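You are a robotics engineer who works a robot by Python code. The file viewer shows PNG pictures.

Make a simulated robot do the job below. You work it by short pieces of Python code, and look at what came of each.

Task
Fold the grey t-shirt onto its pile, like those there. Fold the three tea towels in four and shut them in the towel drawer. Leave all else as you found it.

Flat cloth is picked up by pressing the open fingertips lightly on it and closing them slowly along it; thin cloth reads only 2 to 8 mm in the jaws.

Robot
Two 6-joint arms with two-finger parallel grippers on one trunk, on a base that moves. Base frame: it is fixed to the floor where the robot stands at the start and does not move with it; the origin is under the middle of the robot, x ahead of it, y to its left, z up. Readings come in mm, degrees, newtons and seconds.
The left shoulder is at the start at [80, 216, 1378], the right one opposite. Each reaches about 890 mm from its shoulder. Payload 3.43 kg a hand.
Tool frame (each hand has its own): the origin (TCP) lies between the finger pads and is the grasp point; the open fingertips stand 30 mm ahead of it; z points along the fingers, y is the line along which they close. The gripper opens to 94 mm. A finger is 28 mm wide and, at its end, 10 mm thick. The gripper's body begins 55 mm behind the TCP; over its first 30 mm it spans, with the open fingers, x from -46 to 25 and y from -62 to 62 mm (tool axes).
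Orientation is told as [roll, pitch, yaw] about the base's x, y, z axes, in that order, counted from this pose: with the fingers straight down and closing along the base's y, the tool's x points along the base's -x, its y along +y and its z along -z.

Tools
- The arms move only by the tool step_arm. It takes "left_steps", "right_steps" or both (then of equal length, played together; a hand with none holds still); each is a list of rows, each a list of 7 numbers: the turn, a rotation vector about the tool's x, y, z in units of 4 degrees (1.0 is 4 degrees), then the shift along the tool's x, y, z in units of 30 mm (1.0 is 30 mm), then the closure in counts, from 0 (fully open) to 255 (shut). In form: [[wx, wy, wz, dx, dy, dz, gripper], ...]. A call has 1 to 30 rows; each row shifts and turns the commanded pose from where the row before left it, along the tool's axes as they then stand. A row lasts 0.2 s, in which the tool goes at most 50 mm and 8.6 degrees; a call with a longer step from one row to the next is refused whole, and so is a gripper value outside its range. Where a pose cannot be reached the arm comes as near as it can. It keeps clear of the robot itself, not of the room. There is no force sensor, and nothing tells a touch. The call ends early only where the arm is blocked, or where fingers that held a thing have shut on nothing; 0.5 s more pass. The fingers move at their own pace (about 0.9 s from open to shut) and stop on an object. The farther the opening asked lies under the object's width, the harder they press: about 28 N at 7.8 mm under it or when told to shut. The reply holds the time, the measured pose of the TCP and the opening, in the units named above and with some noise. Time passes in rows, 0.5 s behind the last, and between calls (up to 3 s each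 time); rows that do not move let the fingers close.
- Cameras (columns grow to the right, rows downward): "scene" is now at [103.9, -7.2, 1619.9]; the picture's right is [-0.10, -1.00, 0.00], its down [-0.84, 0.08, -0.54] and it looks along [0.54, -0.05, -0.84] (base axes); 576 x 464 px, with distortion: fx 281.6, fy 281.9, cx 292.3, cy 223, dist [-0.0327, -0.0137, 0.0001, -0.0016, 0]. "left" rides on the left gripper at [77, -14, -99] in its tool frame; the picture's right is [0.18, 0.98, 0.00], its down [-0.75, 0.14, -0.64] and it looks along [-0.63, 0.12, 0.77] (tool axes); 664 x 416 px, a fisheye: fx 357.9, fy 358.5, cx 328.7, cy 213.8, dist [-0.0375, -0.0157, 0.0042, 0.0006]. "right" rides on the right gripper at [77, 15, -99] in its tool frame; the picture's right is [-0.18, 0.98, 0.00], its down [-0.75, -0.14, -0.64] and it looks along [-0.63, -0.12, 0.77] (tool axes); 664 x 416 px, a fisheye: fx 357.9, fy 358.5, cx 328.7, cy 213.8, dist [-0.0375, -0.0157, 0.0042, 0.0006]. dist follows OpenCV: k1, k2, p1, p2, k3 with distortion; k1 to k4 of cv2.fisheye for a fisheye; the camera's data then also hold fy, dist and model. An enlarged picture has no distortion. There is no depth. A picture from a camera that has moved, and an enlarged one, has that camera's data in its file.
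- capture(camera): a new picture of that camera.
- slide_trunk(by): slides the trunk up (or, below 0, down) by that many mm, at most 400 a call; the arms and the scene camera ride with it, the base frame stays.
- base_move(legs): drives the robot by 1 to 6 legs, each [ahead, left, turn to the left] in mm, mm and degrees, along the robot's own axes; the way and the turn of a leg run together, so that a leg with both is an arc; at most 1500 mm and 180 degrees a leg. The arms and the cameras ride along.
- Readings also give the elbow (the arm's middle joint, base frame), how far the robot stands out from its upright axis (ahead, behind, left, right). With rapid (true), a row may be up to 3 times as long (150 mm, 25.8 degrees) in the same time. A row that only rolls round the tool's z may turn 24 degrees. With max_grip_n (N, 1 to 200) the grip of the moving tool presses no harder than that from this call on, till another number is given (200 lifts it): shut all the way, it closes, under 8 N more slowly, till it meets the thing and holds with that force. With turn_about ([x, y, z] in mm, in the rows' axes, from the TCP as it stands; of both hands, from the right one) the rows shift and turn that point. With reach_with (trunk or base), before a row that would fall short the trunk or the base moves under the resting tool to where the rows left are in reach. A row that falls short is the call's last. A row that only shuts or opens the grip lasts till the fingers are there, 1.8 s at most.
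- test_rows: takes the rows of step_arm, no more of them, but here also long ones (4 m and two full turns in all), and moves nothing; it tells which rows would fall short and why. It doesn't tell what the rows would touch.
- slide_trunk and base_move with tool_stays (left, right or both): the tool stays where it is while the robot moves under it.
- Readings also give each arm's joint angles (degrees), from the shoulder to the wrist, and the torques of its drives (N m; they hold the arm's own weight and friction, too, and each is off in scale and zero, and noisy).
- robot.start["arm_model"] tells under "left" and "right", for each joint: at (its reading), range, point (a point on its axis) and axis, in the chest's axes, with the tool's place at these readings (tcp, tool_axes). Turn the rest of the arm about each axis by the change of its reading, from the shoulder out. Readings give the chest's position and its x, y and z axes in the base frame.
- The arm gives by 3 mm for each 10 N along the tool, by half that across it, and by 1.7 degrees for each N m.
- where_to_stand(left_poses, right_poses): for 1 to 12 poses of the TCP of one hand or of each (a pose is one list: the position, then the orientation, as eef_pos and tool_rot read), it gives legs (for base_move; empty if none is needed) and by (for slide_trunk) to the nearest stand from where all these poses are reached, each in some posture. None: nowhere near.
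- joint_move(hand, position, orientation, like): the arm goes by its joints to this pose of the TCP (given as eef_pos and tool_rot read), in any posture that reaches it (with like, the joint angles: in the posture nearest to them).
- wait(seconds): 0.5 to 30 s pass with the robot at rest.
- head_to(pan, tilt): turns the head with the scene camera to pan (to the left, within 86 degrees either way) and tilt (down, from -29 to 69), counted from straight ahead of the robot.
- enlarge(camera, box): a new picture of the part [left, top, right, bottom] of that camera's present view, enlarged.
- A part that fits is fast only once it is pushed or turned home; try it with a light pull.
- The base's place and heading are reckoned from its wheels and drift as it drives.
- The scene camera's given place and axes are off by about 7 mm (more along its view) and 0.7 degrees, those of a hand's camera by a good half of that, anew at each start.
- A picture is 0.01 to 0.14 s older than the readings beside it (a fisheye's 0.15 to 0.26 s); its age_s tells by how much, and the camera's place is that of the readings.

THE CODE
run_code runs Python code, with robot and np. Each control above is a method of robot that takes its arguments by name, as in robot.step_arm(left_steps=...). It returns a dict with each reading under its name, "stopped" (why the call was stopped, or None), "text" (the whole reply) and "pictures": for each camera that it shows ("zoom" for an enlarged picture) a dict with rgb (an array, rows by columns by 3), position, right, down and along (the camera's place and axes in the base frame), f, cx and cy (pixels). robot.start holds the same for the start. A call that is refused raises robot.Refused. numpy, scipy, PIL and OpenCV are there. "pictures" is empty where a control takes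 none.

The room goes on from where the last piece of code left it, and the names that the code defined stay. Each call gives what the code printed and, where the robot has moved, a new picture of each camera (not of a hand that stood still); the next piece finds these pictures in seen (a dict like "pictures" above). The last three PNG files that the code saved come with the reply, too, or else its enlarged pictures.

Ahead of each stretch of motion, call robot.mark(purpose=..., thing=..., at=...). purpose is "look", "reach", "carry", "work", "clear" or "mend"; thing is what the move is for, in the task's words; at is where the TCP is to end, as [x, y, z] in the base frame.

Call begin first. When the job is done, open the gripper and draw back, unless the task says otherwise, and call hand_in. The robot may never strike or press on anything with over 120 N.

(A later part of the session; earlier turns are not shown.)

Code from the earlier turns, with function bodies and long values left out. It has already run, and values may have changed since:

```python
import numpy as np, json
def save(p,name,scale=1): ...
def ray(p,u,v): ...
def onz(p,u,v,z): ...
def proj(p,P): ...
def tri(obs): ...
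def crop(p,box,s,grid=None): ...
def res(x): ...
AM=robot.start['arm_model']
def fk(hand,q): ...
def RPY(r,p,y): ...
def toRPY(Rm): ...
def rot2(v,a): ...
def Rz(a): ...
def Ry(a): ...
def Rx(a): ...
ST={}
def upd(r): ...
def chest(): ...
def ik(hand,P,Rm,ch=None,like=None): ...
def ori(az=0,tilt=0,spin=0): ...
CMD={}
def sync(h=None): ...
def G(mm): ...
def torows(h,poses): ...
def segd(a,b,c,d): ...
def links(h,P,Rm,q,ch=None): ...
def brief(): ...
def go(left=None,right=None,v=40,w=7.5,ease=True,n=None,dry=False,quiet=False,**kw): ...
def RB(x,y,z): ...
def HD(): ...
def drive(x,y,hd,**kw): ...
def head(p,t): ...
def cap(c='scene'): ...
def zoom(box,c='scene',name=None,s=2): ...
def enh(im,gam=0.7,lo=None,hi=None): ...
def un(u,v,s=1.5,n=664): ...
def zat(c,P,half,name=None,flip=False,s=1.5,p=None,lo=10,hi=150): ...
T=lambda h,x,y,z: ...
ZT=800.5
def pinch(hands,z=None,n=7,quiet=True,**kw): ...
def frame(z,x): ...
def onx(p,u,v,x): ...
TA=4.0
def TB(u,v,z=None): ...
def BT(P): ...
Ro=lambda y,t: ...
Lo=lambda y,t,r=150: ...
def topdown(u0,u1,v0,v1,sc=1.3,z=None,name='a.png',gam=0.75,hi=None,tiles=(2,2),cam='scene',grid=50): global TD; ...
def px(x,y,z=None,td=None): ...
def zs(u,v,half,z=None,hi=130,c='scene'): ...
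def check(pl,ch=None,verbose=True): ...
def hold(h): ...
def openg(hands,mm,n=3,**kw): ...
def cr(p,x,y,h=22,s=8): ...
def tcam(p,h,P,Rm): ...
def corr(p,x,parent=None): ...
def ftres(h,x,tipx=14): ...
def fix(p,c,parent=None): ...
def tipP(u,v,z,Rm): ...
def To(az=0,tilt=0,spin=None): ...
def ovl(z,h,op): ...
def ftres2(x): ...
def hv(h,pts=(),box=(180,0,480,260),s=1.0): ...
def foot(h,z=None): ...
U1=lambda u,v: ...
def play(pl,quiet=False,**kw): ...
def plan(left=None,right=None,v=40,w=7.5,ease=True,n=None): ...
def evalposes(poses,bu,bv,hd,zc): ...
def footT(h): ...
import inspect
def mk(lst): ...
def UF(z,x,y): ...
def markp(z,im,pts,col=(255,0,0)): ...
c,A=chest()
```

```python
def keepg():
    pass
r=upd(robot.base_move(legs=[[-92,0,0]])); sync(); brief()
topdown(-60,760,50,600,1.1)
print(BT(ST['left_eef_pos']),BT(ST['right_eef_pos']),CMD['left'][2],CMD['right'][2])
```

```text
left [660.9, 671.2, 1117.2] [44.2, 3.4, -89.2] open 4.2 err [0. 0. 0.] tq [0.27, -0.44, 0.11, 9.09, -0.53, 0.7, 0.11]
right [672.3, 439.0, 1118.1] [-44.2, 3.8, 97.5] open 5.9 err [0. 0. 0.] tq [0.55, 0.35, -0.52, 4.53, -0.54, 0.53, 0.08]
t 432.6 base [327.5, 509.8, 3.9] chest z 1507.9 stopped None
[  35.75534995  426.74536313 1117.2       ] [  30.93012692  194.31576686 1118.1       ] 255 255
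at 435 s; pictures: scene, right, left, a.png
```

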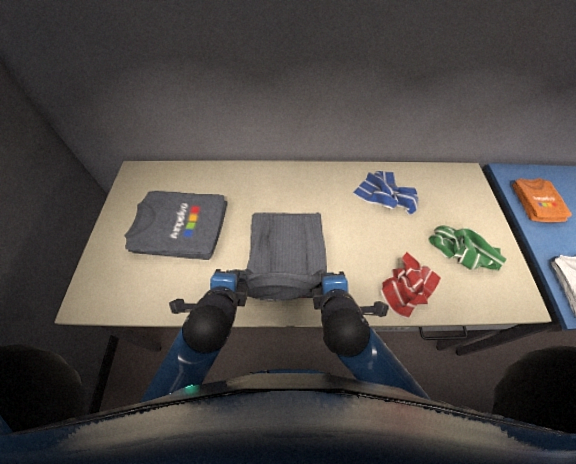

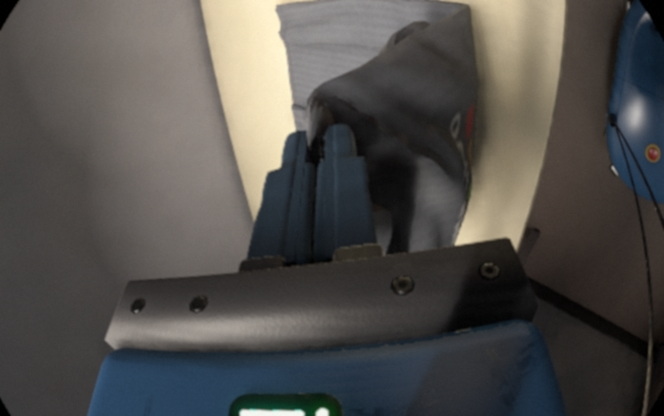

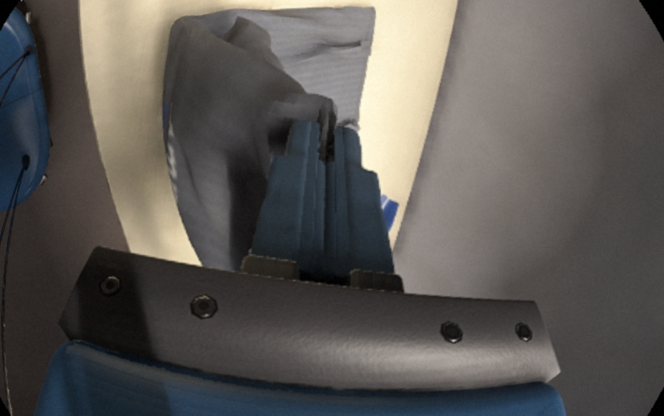

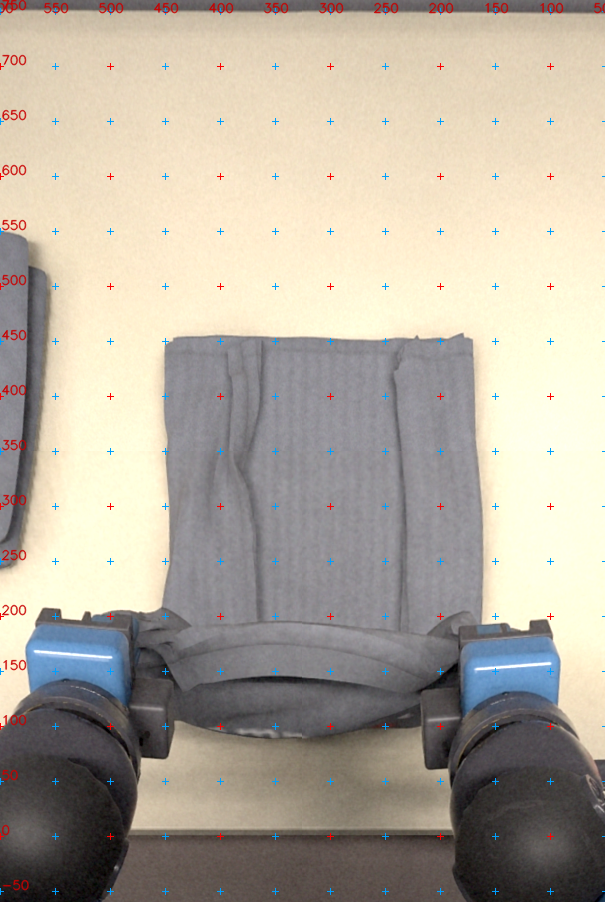

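```python
def tp(u,v,h,Rm): return TB(u,v,ZT+h)-Rm@np.array([0,0,30.])
def W2(lst,g=255):
    L_=[];R_=[]
    for u,h,t,vl,vr,du in lst:
        a=To(0,t,-92); b=To(0,t,92); L_.append((tp(u+du,vl,h,a),a,g)); R_.append((tp(u-du,vr,h,b),b,g))
    return dict(left=L_,right=R_)
W=W2([(130,290,38,427,194,0),(215,268,32,427,194,-3),(280,228,28,427,194,-5)])
robot.mark(purpose='work',thing='grey t-shirt: fold the top half over the hem',at=[float(x) for x in TB(410,427,850)])
go(**W,v=24)
upd(robot.slide_trunk(by=-150,tool_stays='both')); sync(); brief()
topdown(-60,560,50,600,1.3)
```

```text
left rows 12 margin 4.5 at 0 [-28 -29   0 143 -20 -75 -67] jump 6
right rows 12 margin 7.0 at 0 [-42 -25   0 140 -28 -82 -57] jump 6
arm-arm clearance 116 at 0
left arm-table 326 at 11 hand body-table 273 at 11
right arm-table 328 at 11 hand body-table 273 at 11
left [889.4, 687.4, 1052.6] [27.9, 1.1, -88.0] open 3.9 err [ 3.9  0.2 -2.4] tq [0.79, 11.77, 0.15, 9.26, -0.13, 0.38, 0.1]
right [915.2, 455.5, 1052.8] [-27.8, 0.7, 95.8] open 5.9 err [ 3.5  0.1 -2.2] tq [0.76, 10.16, -0.48, 5.02, -0.19, 0.44, 0.03]
t 438.0 base [327.6, 509.8, 3.9] chest z 1507.9 stopped None
left [889.6, 687.4, 1052.6] [27.9, 1.1, -88.0] open 3.9 err [0. 0. 0.] tq [0.85, 13.69, 0.01, 7.82, -0.07, 0.53, 0.12]
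right [916.2, 455.9, 1052.3] [-27.8, 0.7, 95.8] open 5.9 err [0. 0. 0.] tq [1.02, 11.32, -0.47, 3.73, -0.16, 0.46, 0.0]
t 441.2 base [327.6, 509.8, 3.9] chest z 1360.9 stopped None
at 442 s; pictures: scene, right, left, a.png
```

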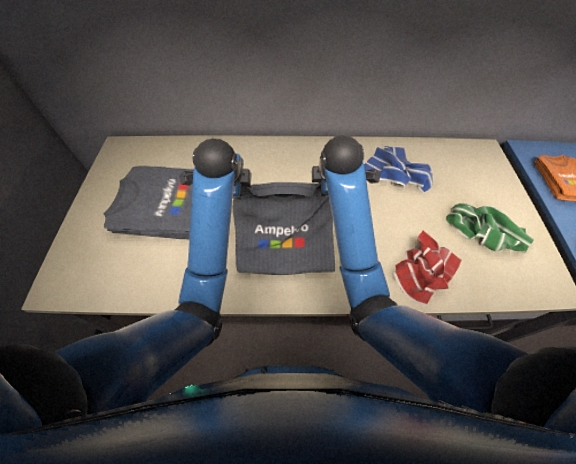

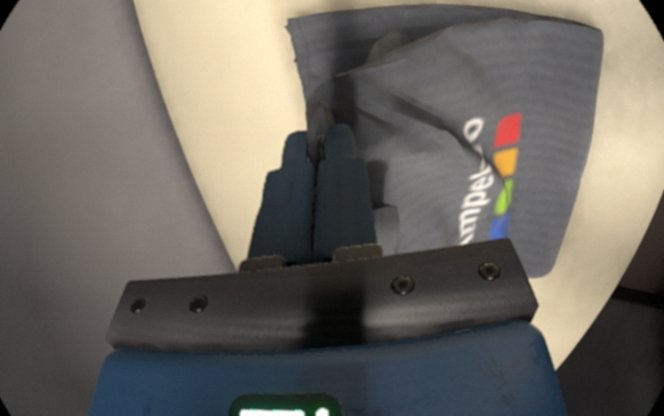

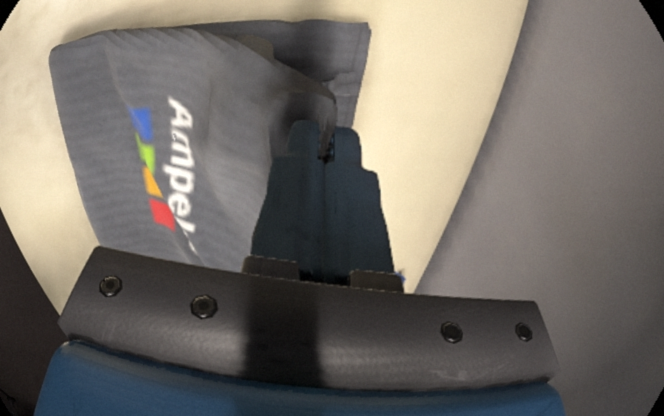

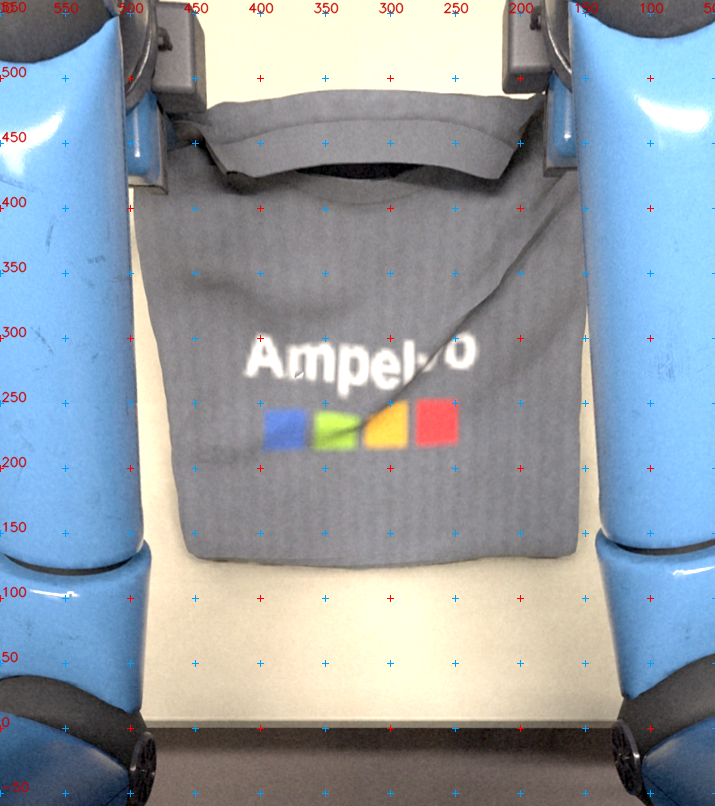

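```python
upd(robot.base_move(legs=[[98,0,0]],tool_stays='both')); sync(); brief()
W=W2([(345,155,16,427,193,-6),(398,78,4,428,192,-7),(424,34,-6,428,192,-7)])
pl=go(**W,v=22,dry=True)
```

```text
left [892.2, 688.8, 1052.9] [27.6, 1.0, -87.5] open 3.9 err [0. 0. 0.] tq [0.96, 9.54, 0.16, 7.02, -0.1, 0.42, 0.08]
right [918.0, 456.9, 1053.0] [-27.8, 0.7, 95.8] open 5.9 err [0. 0. 0.] tq [0.97, 8.74, -0.42, 3.62, -0.17, 0.39, 0.02]
t 444.4 base [425.3, 516.0, 3.9] chest z 1360.9 stopped None
left rows 27 margin 0.4 at 0 [ -14    8    0  133   -7 -115  -82] jump 6
right rows 27 margin 1.2 at 0 [ -21   11    0  129  -10 -114  -77] jump 8
arm-arm clearance 117 at 0
left arm-table 157 at 0 hand body-table 112 at 26
right arm-table 160 at 0 hand body-table 112 at 26
at 445 s; pictures: scene
```

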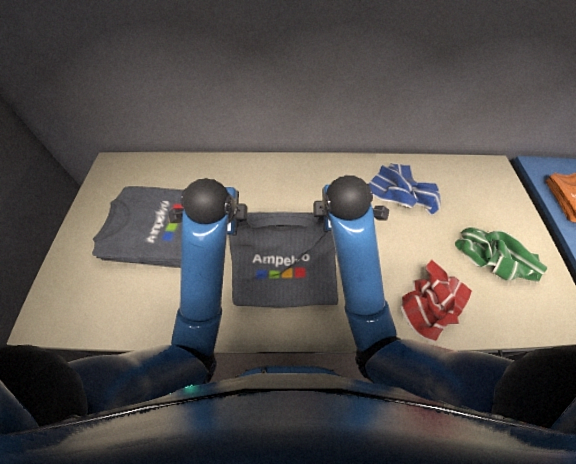

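```python
W=W2([(345,152,24,427,193,-6),(398,76,10,428,192,-7),(424,32,-4,428,192,-7)])
go(**W,v=24)
topdown(60,560,100,520,1.8)
zl,il=hv('left',box=(60,0,600,300)); zr,ir=hv('right',box=(60,0,600,300))
save(np.hstack([il,ir]),'b.png',1)
```

```text
left rows 29 margin 0.8 at 0 [ -14    8    0  133   -7 -114  -82] jump 6
right rows 29 margin 1.6 at 0 [ -21   11    0  129  -10 -113  -77] jump 8
arm-arm clearance 117 at 0
left arm-table 157 at 1 hand body-table 112 at 28
right arm-table 160 at 0 hand body-table 112 at 28
left [1043.7, 699.1, 862.7] [-3.9, -0.1, -88.1] open 3.9 err [ 0.5 -0.1  0.3] tq [0.95, 18.79, 0.2, 8.24, -0.04, -0.3, 0.09]
right [1073.5, 464.3, 862.2] [3.7, -0.3, 96.0] open 5.9 err [-0.1 -0.4 -0.2] tq [0.98, 15.62, -0.61, 4.42, -0.21, 0.04, 0.0]
t 450.8 base [425.2, 515.9, 3.9] chest z 1360.9 stopped None
at 451 s; pictures: scene, right, left, a.png, b.png
```

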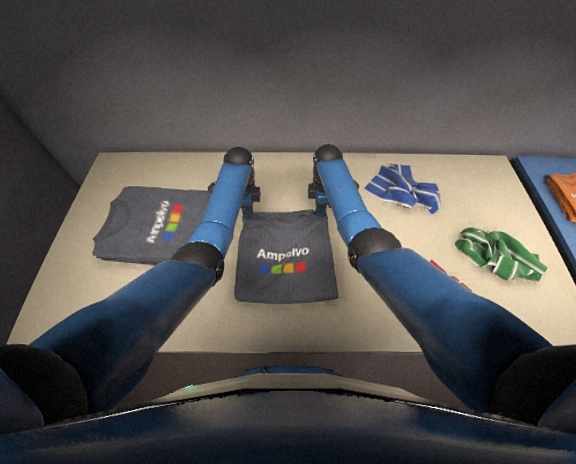

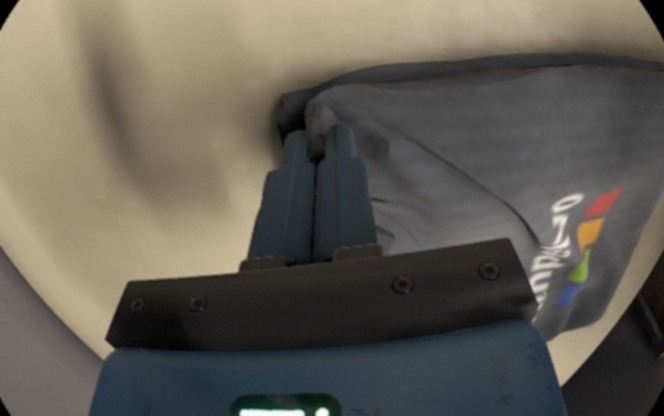

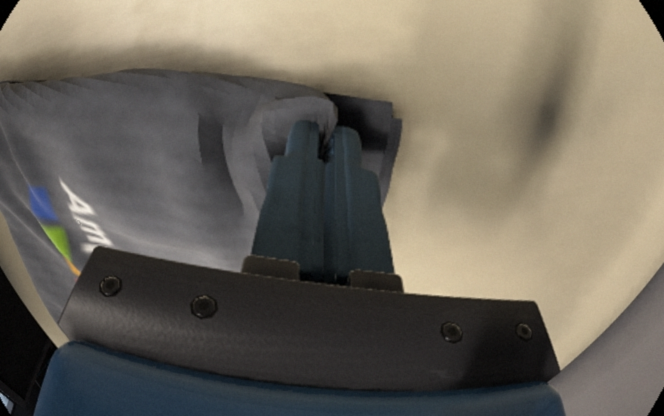

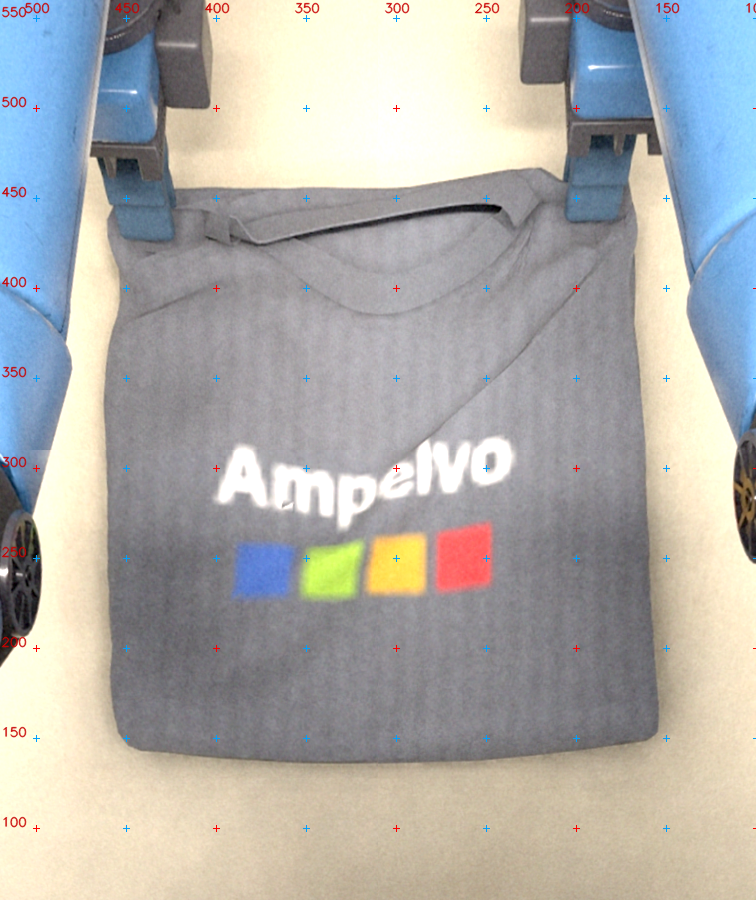

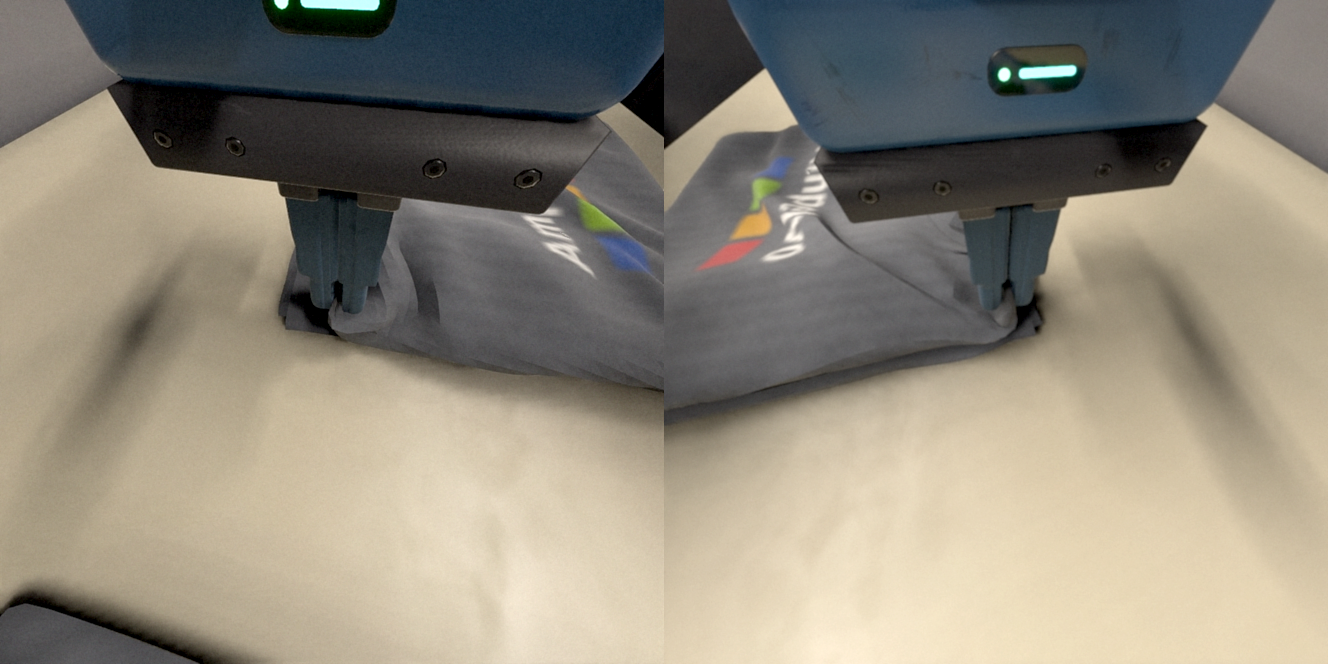

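```python
a=To(0,-6,-92); b=To(0,-6,92)
go(left=[(tp(434,426,20,a),a,255)],right=[(tp(431,193,20,b),b,255)],v=12,quiet=True)
robot.mark(purpose='clear',thing='grey t-shirt',at=[float(x) for x in TB(455,426,880)])
a2=To(0,0,-92); b2=To(0,0,92)
go(left=[(tp(436,426,20,a),a,G(16)),(tp(448,426,21,a),a,G(36)),(tp(466,426,30,a2),a2,G(44)),(tp(468,426,52,a2),a2,G(50))],right=[(tp(433,193,20,b),b,G(16)),(tp(445,193,21,b),b,G(36)),(tp(463,193,30,b2),b2,G(44)),(tp(465,193,52,b2),b2,G(50))],v=9)
topdown(60,560,100,520,1.8)
zl,il=hv('left',box=(60,0,600,300)); zr,ir=hv('right',box=(60,0,600,300))
save(np.hstack([il,ir]),'b.png',1)
```

```text
left rows 9 margin 2.0 at 2 [ -7  52   0  25   1 -82 -85] jump 6
right rows 9 margin 0.2 at 2 [-11  56   0  16   1 -77 -81] jump 8
arm-arm clearance 117 at 4
left arm-table 199 at 0 hand body-table 98 at 0
right arm-table 199 at 0 hand body-table 98 at 0
left [1092.4, 700.7, 882.1] [0.1, 0.0, -88.1] open 49.3 err [ 0.3  0.1 -0.4] tq [0.68, 21.73, -0.1, 7.91, 0.06, -0.07, 0.08]
right [1107.1, 467.8, 882.4] [0.1, -0.2, 96.0] open 49.3 err [ 1.7 -0.2 -0.1] tq [1.04, 17.49, -0.64, 3.95, -0.07, 0.01, 0.02]
t 454.3 base [425.3, 515.9, 3.9] chest z 1360.9 stopped None
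at 454 s; pictures: scene, right, left, a.png, b.png
```

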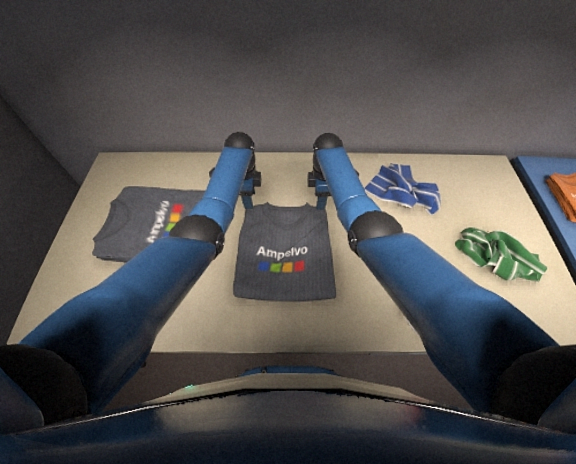

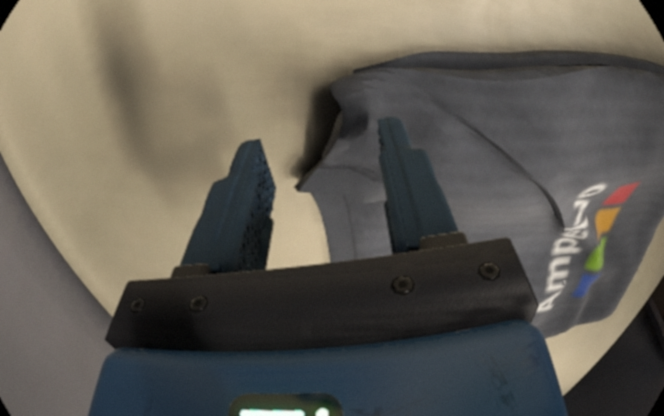

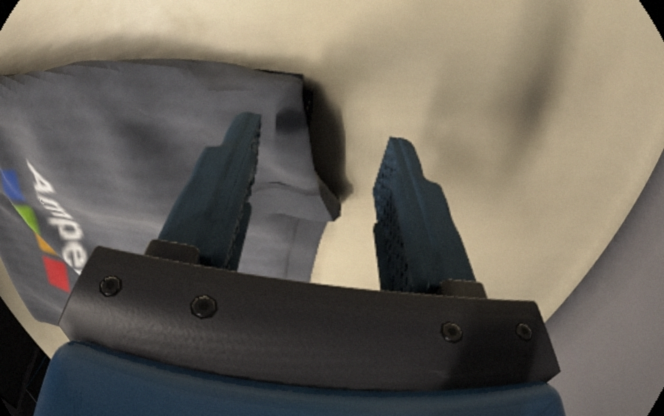

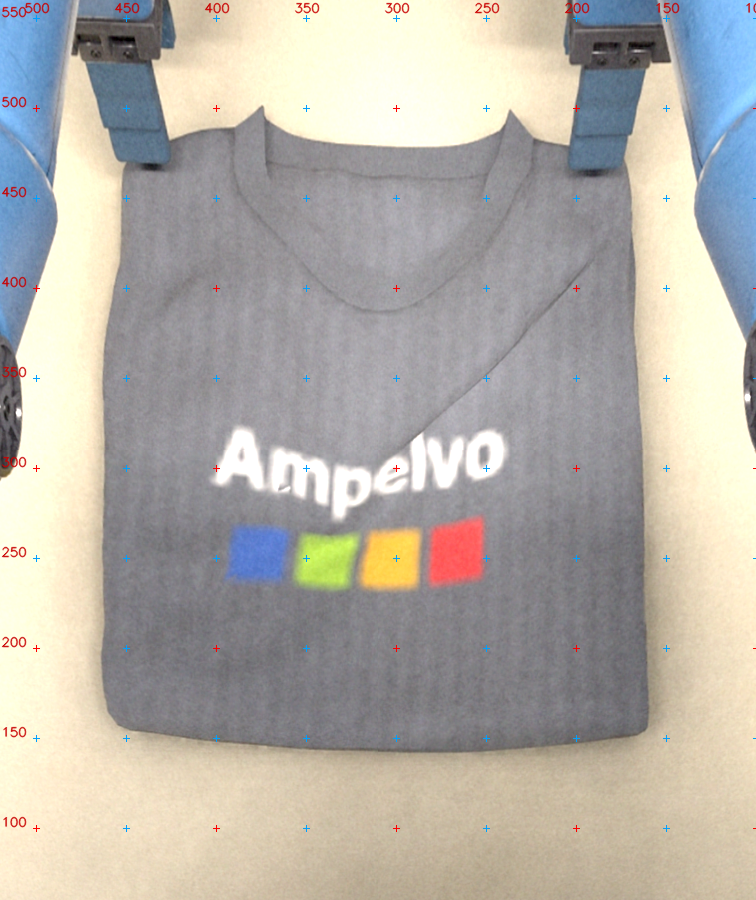

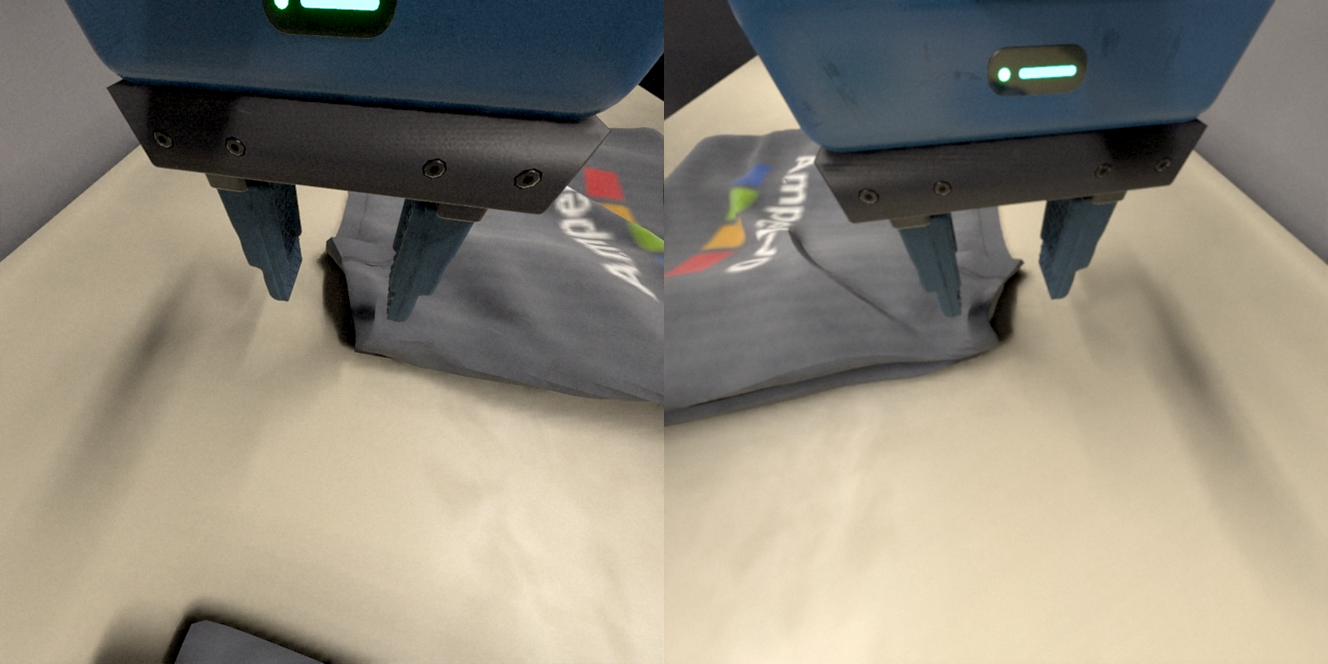

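```python
print({k:v for k,v in ST.items() if 'stand' in k or 'elbow' in k})
print(AM['right']['range'],AM['left']['range'])
pc=[BT(np.array([x,y,835.])).round() for x,y in [(860,1156),(1130,1173),(1142,851),(873,842),(911,1185),(1056,1195)]]; print(pc)
for (x,y) in [(355,347),(345,275),(330,245),(420,368)]: print('L',[BT(onz(zl,*UF(zl,x,y),zz)).round() for zz in (ZT+4,ZT+18)])
for (x,y) in [(335,343),(328,315),(358,262),(280,362)]: print('R',[BT(onz(zr,*UF(zr,x,y),zz)).round() for zz in (ZT+4,ZT+18)])
p=cap('scene'); save(enh(p['rgb'],0.6,5,200),'a.png',1.6)
```

```text
{'left_elbow': [777.0, 720.0, 1138.0], 'right_elbow': [804.1, 384.0, 1148.0], 'stands out': [730.0, 350.0, 340.0, 330.0]}
[[-107.0, 107.0], [-66.0, 124.0], [0.0, 0.0], [2.0, 147.0], [-164.0, 164.0], [-115.0, 115.0], [-172.0, 172.0]] [[-107.0, 107.0], [-66.0, 124.0], [0.0, 0.0], [2.0, 147.0], [-164.0, 164.0], [-115.0, 115.0], [-172.0, 172.0]]
[array([268., 896., 835.]), array([539., 895., 835.]), array([528., 573., 835.]), array([259., 582., 835.]), array([321., 922., 835.]), array([466., 922., 835.])]
L [array([456., 440., 804.]), array([457., 445., 818.])]
L [array([469., 387., 804.]), array([468., 396., 818.])]
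L [array([485., 359., 804.]), array([483., 371., 818.])]
L [array([416., 446., 804.]), array([420., 451., 818.])]
R [array([462., 177., 804.]), array([462., 173., 818.])]
R [array([460., 198., 804.]), array([460., 191., 818.])]
R [array([491., 241., 804.]), array([488., 231., 818.])]
R [array([426., 171., 804.]), array([428., 166., 818.])]
at 454 s; pictures: a.png
```

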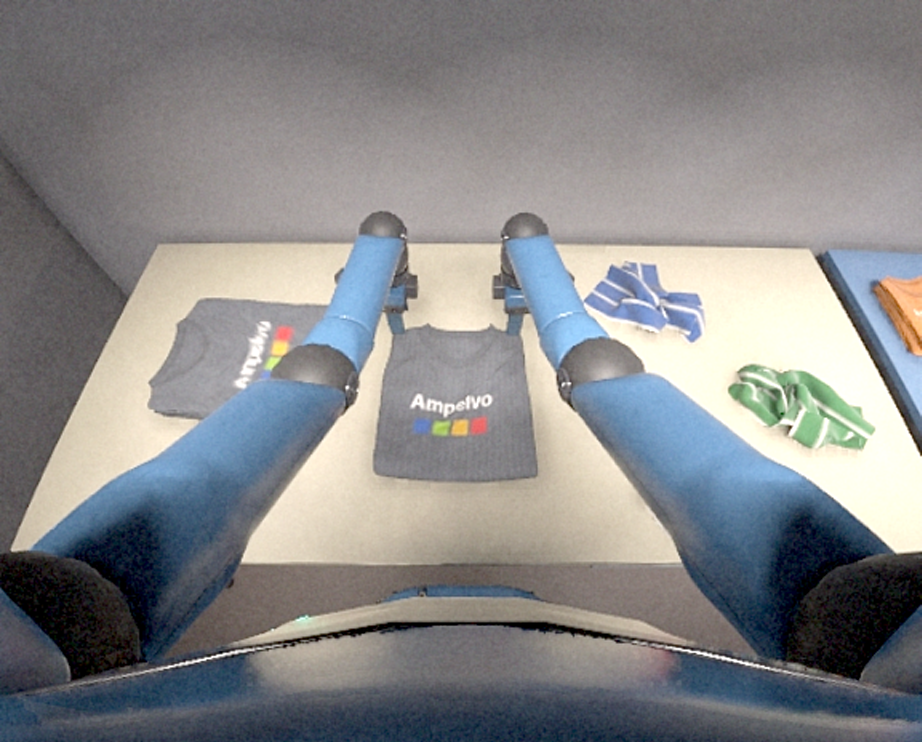

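```python
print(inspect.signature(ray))
for px in [(0,94),(78,184)]:
    X=onz(p,px[0],px[1],0.); C=np.array(p['position']); a_,b_=BT(C),BT(X); t=(760-a_[0])/(b_[0]-a_[0]); print(a_+(b_-a_)*t)
def tz(u,v,z,Rm): return TB(u,v,z)-Rm@np.array([0,0,30.])
def best(h,u,v,z,spin,ch,tmax):
    b=(-99,)
    for t in range(0,tmax+1,10):
        for az in ((0,) if t==0 else (0,30,60,90,-30)):
            Rm=To(az,t,spin); m=ik(h,tz(u,v,z,Rm),Rm,ch)[1]
            if min(m,10)-t*0.05>b[0]: b=(min(m,10)-t*0.05,round(m),t,az)
    return b
res=[]
for hd in (15,30,45):
  for bv in (560,640,720,800):
    for zc in (1320,1380,1440):
        ch=(TB(-215,bv,zc),Rz(TA+hd)); o=[]
        for v,z,tm in((590,1125,60),(720,1030,40),(857,860,20)):
            o+= [best('left',284,v,z,-4,ch,tm),best('right',517,v,z,176,ch,tm)]
        res.append((min(x[0] for x in o),hd,bv,zc,[x[1:] for x in o]))
res.sort(key=lambda x:-x[0])
for r_ in res[:10]: print(r_)
```

```text
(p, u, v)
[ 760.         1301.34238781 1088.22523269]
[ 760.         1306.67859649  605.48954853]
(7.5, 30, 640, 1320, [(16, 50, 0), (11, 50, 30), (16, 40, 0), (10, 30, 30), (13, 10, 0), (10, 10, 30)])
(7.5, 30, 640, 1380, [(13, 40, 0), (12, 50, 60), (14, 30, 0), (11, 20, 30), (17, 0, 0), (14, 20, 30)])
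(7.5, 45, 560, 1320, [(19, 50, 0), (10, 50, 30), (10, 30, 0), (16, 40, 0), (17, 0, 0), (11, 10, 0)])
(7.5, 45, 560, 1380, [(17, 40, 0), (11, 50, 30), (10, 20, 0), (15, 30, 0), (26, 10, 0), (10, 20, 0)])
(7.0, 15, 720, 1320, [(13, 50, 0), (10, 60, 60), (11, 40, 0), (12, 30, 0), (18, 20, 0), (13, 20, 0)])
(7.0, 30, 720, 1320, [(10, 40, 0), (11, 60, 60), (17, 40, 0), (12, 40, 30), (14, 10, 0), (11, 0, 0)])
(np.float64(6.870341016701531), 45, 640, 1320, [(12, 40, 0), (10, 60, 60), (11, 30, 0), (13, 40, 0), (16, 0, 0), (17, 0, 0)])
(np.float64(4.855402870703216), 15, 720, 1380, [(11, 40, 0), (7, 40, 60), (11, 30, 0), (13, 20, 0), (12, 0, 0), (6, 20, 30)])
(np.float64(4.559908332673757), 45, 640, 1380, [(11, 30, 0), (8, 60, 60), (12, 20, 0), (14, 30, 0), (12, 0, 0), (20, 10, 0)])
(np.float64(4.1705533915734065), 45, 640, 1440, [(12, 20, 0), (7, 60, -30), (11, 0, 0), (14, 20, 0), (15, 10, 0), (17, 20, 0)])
at 454 s; pictures: none, as the robot has not moved
```

```python
robot.mark(purpose='reach',thing='folded grey t-shirt: both corners, all layers',at=[float(x) for x in TB(442,424,833)])
upd(robot.slide_trunk(by=-20)); sync()
a=To(0,-8,-95); b=To(0,-8,92)
go(left=[(tp(441,424,27,a),a,G(58)),(tp(438,424,3,a),a,G(58))],right=[(tp(441,194,27,b),b,G(58)),(tp(438,194,3,b),b,G(58))],v=13)
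zl,il=hv('left',box=(150,0,510,280)); zr,ir=hv('right',box=(150,0,510,280))
save(np.hstack([il,ir]),'b.png',1)
```

```text
left rows 10 margin 2.3 at 9 [ -8  51   0  26   1 -85 -88] jump 5
right rows 10 margin -0.8 at 9 [-11  58   0  12   2 -78 -81] jump 8
arm-arm clearance 114 at 6
left arm-table 181 at 9 hand body-table 78 at 9
right arm-table 181 at 9 hand body-table 78 at 9
left rows 10 margin 2.3 at 9 [ -8  51   0  26   1 -85 -88] jump 5
right rows 10 margin -0.8 at 9 [-11  58   0  12   2 -78 -81] jump 8
arm-arm clearance 114 at 6
left arm-table 181 at 9 hand body-table 78 at 9
right arm-table 181 at 9 hand body-table 78 at 9
Traceback (most recent call last):
  File "code144", line 4, in <module>
    go(left=[(tp(441,424,27,a),a,G(58)),(tp(438,424,3,a),a,G(58))],right=[(tp(441,194,27,b),b,G(58)),(tp(438,194,3,b),b,G(58))],v=13)
    ~~^^^^^^^^^^^^^^^^^^^^^^^^^^^^^^^^^^^^^^^^^^^^^^^^^^^^^^^^^^^^^^^^^^^^^^^^^^^^^^^^^^^^^^^^^^^^^^^^^^^^^^^^^^^^^^^^^^^^^^^^^^^^^^^
RuntimeError: unreachable
at 455 s; pictures: scene, right, left
```

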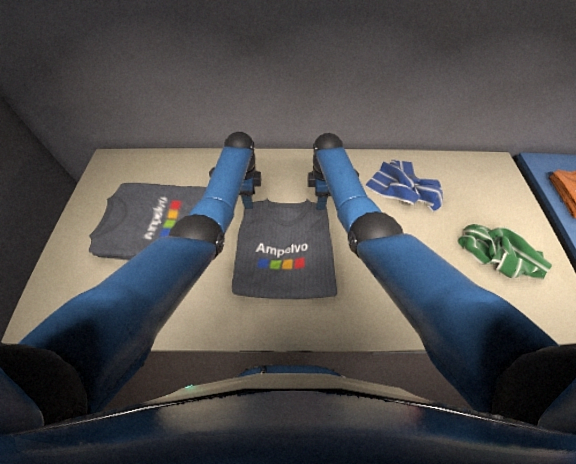

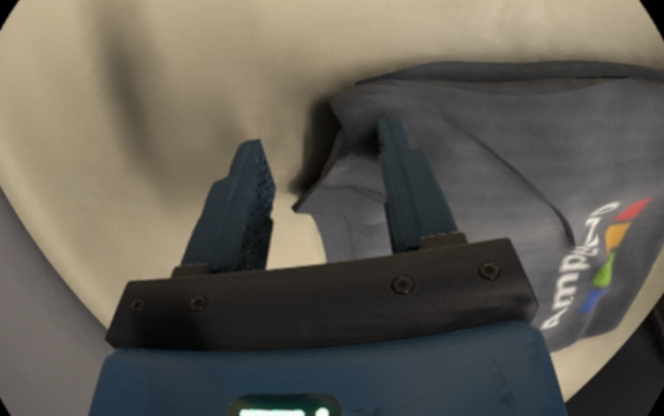

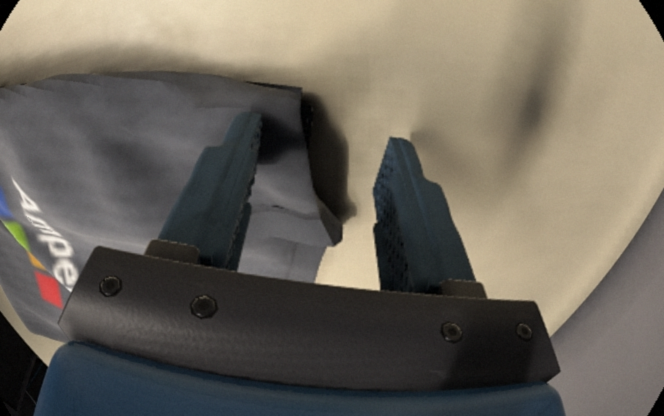

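```python
go(left=[(tp(439,424,30,a),a,G(58))],right=[(tp(439,194,30,b),b,G(58))],v=14,quiet=True)
zl,il=hv('left',foot('left',ZT+3),box=(150,0,510,280)); zr,ir=hv('right',foot('right',ZT+3),box=(150,0,510,280))
save(np.hstack([il,ir]),'b.png',1); brief()
```

```text
left [1068.0, 696.5, 859.6] [-7.9, -0.5, -90.9] open 57.4 err [ 0.5 -0.4 -0.6] tq [0.89, 20.95, 0.07, 7.78, 0.1, -0.29, 0.1]
right [1083.9, 468.1, 859.9] [7.9, -0.1, 96.0] open 56.3 err [ 0.3  0.7 -0.3] tq [1.05, 16.62, -0.6, 4.34, -0.02, -0.04, -0.03]
t 456.5 base [425.3, 515.9, 3.9] chest z 1340.6 stopped None
at 457 s; pictures: scene, right, left, b.png
```

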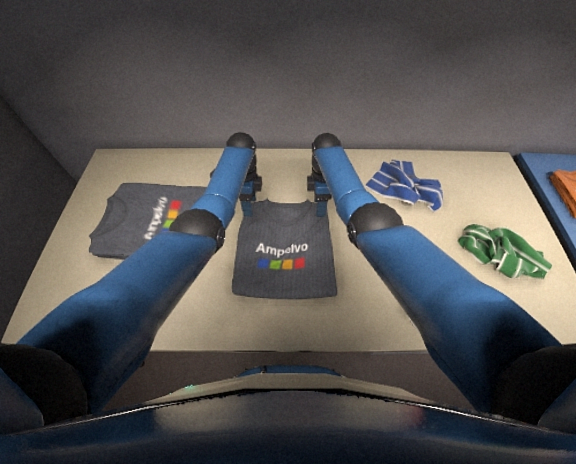

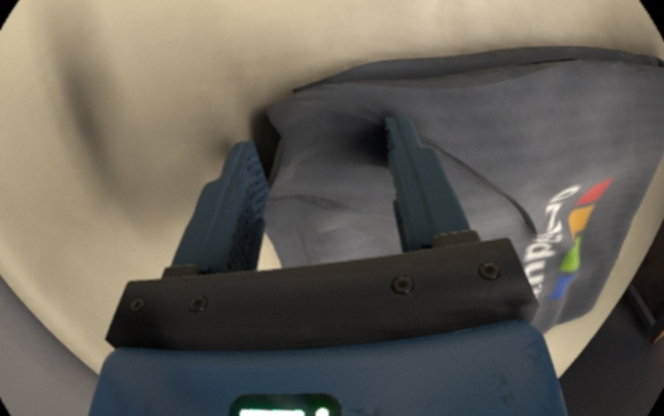

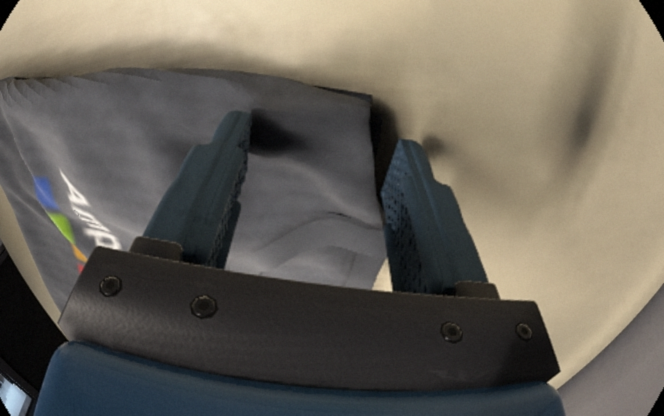

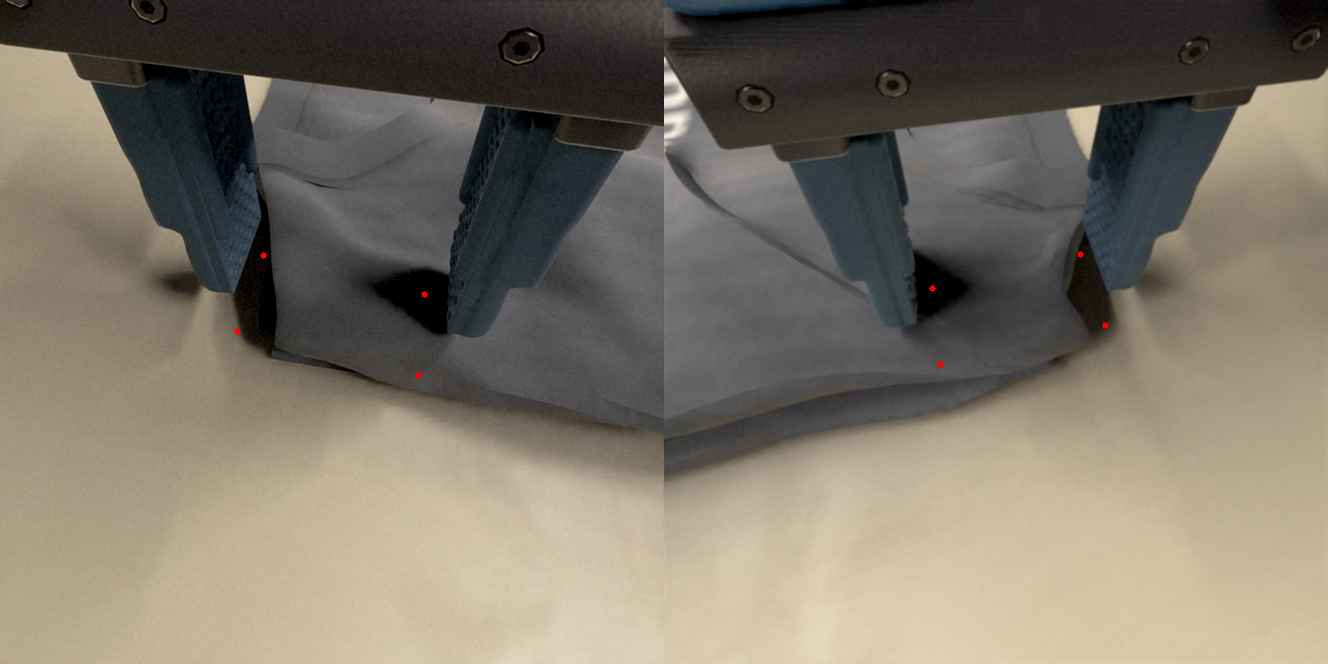

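```python
upd(robot.slide_trunk(by=-20)); sync(); print(ST['left_eef_pos'],ST['right_eef_pos'])
go(left=[(tp(439,424,3,a),a,G(58))],right=[(tp(439,194,3,b),b,G(58))],v=10,quiet=True); brief()
robot.mark(purpose='work',thing='folded grey t-shirt: pinch both corners',at=[float(x) for x in TB(442,424,833)])
pinch(['left','right'],n=8)
robot.mark(purpose='carry',thing='folded grey t-shirt onto its pile',at=[float(x) for x in TB(284,857,890)])
a1=To(0,4,-93); b1=To(0,4,92)
go(left=[(tp(432,424,55,a1),a1,255)],right=[(tp(432,194,55,b1),b1,255)],v=16)
zl,il=hv('left',box=(100,0,560,300)); zr,ir=hv('right',box=(100,0,560,300))
save(np.hstack([il,ir]),'b.png',1)
```

```text
[1067.3, 696.5, 840.7] [1083.5, 468.0, 840.5]
left [1067.8, 696.5, 835.4] [-7.8, -1.1, -90.9] open 57.4 err [ 0.3 -0.4  2.2] tq [2.02, 18.5, 0.23, 7.0, -0.3, 0.1, 0.08]
right [1082.9, 467.2, 835.1] [7.9, -0.1, 96.0] open 56.3 err [-0.7 -0.2  1.9] tq [1.2, 15.54, -0.5, 3.62, -0.18, -0.15, 0.02]
t 458.7 base [425.2, 515.9, 3.9] chest z 1321.0 stopped None
STOPPED stopped in row 5 (left hand): the held thing left the tool; the commanded pose is now the measured one
left [1069.6, 696.6, 837.4] [-8.2, -1.0, -90.9] open 20.2 err [ 2.1 -0.3  4.2] tq [0.98, 18.99, 0.09, 7.14, -0.08, -0.09, 0.13]
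right [1084.1, 467.6, 837.1] [8.5, -0.3, 96.0] open 21.6 err [0.5 0.2 3.9] tq [1.05, 15.47, -0.6, 3.64, -0.16, 0.21, 0.05]
t 461.5 base [425.3, 515.9, 3.9] chest z 1320.8 stopped stopped in row 5 (left hand): the held thing left the tool; the commanded pose is now the measured one
pinch [('left', 20.2, [1069.6, 696.6, 837.4]), ('right', 21.6, [1084.1, 467.6, 837.1])]
left rows 9 margin 7.8 at 0 [ -7  48   0  37   1 -93 -87] jump 7
right rows 9 margin 4.8 at 0 [-11  51   0  32   2 -90 -81] jump 8
arm-arm clearance 114 at 0
left arm-table 188 at 0 hand body-table 86 at 0
right arm-table 188 at 0 hand body-table 85 at 0
left [1054.2, 696.0, 883.1] [3.7, 0.2, -89.3] open 7.0 err [-0.1  0.  -2.3] tq [0.85, 19.45, 0.22, 8.32, 0.02, -0.03, 0.08]
right [1070.2, 466.8, 884.0] [-4.2, 0.3, 96.0] open 7.8 err [-0.1  0.3 -1.4] tq [1.1, 15.95, -0.48, 4.59, -0.11, 0.22, -0.01]
t 463.8 base [425.2, 515.9, 3.9] chest z 1320.9 stopped None
at 464 s; pictures: scene, right, left, b.png
```

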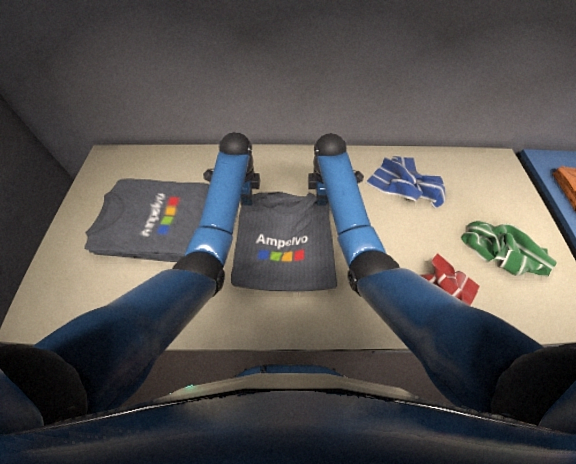

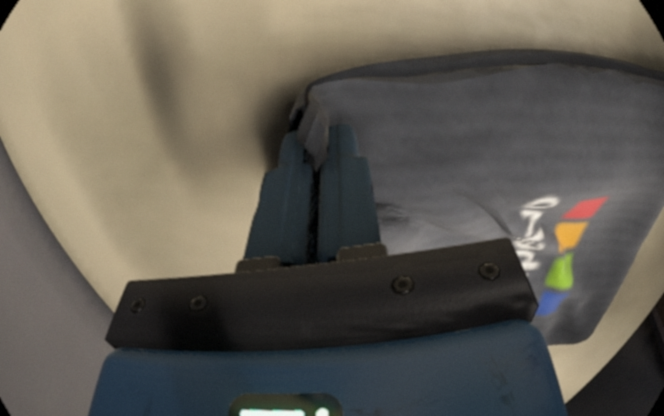

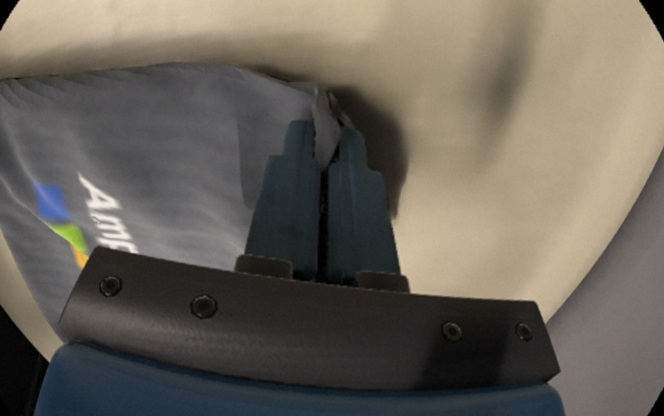

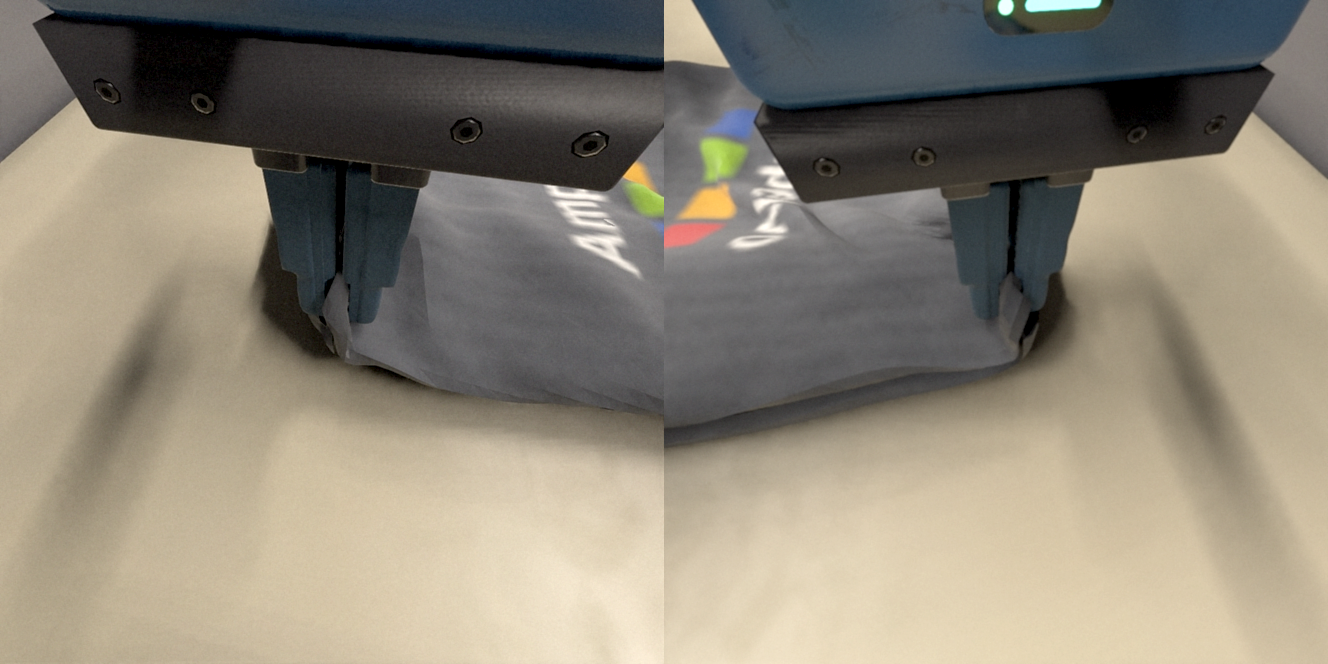

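```python
def pair(u,v,z,rot,az,t,half=115,azr=None,tr=None):
    d=Rz(rot)@np.array([0,half,0.])
    Ra=To(az,t,-92+rot); Rb=To(az if azr is None else azr,t if tr is None else tr,92+rot)
    return (tz(u+d[0],v+d[1],z,Ra),Ra,tz(u-d[0],v-d[1],z,Rb),Rb)
for v0 in (420,480,540):
  for rot in (60,75,88):
    out=[]
    for az,t in((15,55),(30,60),(30,70)):
        P=[pair(390,v0,1165,rot,az,t)]
        out.append([evalposes(P,bu,bv,hd,1321) for bu,bv,hd in((-209,289,0),(-212,475,15),(-215,660,30))])
    print(v0,rot,[[(int(a_),int(b_)) for a_,b_ in o] for o in out])
```

```text
420 60 [[(-3, 63), (7, 32), (10, -7)], [(2, 90), (7, 55), (12, 3)], [(1, 92), (16, 59), (15, 6)]]
420 75 [[(-3, 17), (6, -8), (2, -28)], [(2, 41), (6, 8), (6, -29)], [(2, 41), (14, 10), (2, -31)]]
420 88 [[(-2, -24), (5, -31), (-7, -45)], [(2, -4), (6, -26), (-4, -32)], [(5, -3), (6, -28), (-7, -39)]]
480 60 [[(-5, 71), (5, 41), (9, 5)], [(-2, 96), (8, 67), (12, 20)], [(-2, 96), (17, 71), (20, 22)]]
480 75 [[(-7, 28), (5, -1), (7, -21)], [(-2, 50), (6, 19), (11, -18)], [(-2, 49), (16, 21), (6, -19)]]
480 88 [[(-6, -14), (5, -29), (-4, -33)], [(-1, 6), (6, -20), (0, -31)], [(-1, 4), (10, -20), (-4, -38)]]
540 60 [[(-5, 78), (5, 51), (9, 17)], [(-3, 99), (8, 77), (13, 35)], [(-4, 96), (19, 81), (20, 36)]]
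540 75 [[(-8, 36), (4, 7), (10, -14)], [(-5, 59), (7, 28), (12, -6)], [(-6, 55), (17, 31), (11, -6)]]
540 88 [[(-8, -2), (4, -26), (0, -21)], [(-5, 17), (6, -12), (4, -27)], [(-5, 12), (15, -11), (0, -34)]]
at 464 s; pictures: none, as the robot has not moved
```

```python
def cands(h,u,v,z,spin,ch,tmax,step=10):
    out=[]
    for t in range(0,tmax+1,step):
        for az in ((0,) if t==0 else range(-90,121,30)):
            Rm=To(az,t,spin); P=tz(u,v,z,Rm); q,m=ik(h,P,Rm,ch)
            if m>2: out.append((m,t,az,links(h,P,Rm,q,ch)))
    return out
def clr(A,B): return min(segd(a,b,c,e)-r1-r2 for a,b,r1 in A for c,e,r2 in B)
def bestpair(u,v,z,rot,ch,tmax,half=115,top=10):
    d=Rz(rot)@np.array([0,half,0.])
    A=cands('left',u+d[0],v+d[1],z,-92+rot,ch,tmax); B=cands('right',u-d[0],v-d[1],z,92+rot,ch,tmax)
    sc=lambda x:min(x[0],10)-0.06*x[1]
    A=sorted(A,key=lambda x:-sc(x))[:top]; B=sorted(B,key=lambda x:-sc(x))[:top]; b=(-99,)
    for x in A:
        for y in B:
            c=clr(x[3],y[3]); s=min(sc(x),sc(y),c/4-2)+0.1*(sc(x)+sc(y))
            if s>b[0]: b=(round(float(s),1),int(c),(int(x[0]),x[1],x[2]),(int(y[0]),y[1],y[2]))
    return b
import time; t0=time.time()
for hd,bv in ((20,680),(30,640),(45,560),(45,620),(60,500)):
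    for zc in (1320,1400):
        ch=(TB(-215,bv,zc),Rz(TA+hd))
        print(hd,bv,zc,[bestpair(400,v,z,88,ch,tm,top=6) for v,z,tm in((590,1150,60),(720,1030,40),(857,860,30))])
print(time.time()-t0)
```

```text
20 680 1320 [(7.7, 68, (10, 50, 0), (12, 60, 60)), (9.1, 48, (12, 40, 0), (13, 40, 60)), (10.6, 77, (10, 10, 0), (14, 20, 60))]
20 680 1400 [(4.1, 28, (10, 40, 0), (6, 50, 60)), (9.9, 59, (10, 30, -60), (11, 20, 60)), (10.0, 56, (17, 10, -90), (15, 30, 30))]
30 640 1320 [(7.7, 79, (12, 50, 0), (12, 60, 60)), (9.1, 55, (15, 40, 0), (14, 40, 60)), (11.3, 73, (10, 10, -60), (11, 10, 30))]
30 640 1400 [(7.3, 37, (12, 40, 0), (8, 50, 60)), (9.9, 62, (11, 30, -60), (10, 20, 60)), (10.6, 56, (26, 10, 0), (11, 20, 30))]
45 560 1320 [(7.7, 51, (10, 50, 30), (11, 60, 60)), (9.2, 65, (10, 30, 0), (13, 40, 60)), (11.3, 60, (17, 0, 0), (14, 10, 60))]
45 560 1400 [(8.5, 90, (11, 40, -60), (10, 50, 60)), (9.9, 61, (12, 20, -30), (16, 30, 60)), (10.6, 57, (14, 10, 60), (12, 20, 60))]
45 620 1320 [(6.4, 92, (14, 50, -60), (8, 60, 60)), (9.2, 72, (10, 30, -30), (10, 40, 60)), (11.3, 56, (20, 10, 0), (13, 0, 0))]
45 620 1400 [(5.1, 60, (10, 30, -30), (6, 50, 60)), (9.9, 50, (10, 20, -60), (12, 30, 60)), (11.3, 60, (13, 10, -60), (12, 10, 0))]
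60 500 1320 [(7.8, 96, (10, 40, 0), (10, 60, 60)), (9.2, 63, (9, 20, 0), (12, 40, 60)), (10.6, 83, (21, 20, 30), (14, 10, 90))]
60 500 1400 [(7.9, 96, (11, 30, -30), (10, 60, 60)), (10.0, 54, (14, 10, -60), (15, 30, 60)), (9.9, 96, (15, 30, 0), (12, 20, 0))]
0.7793922424316406
at 464 s; pictures: none, as the robot has not moved
```

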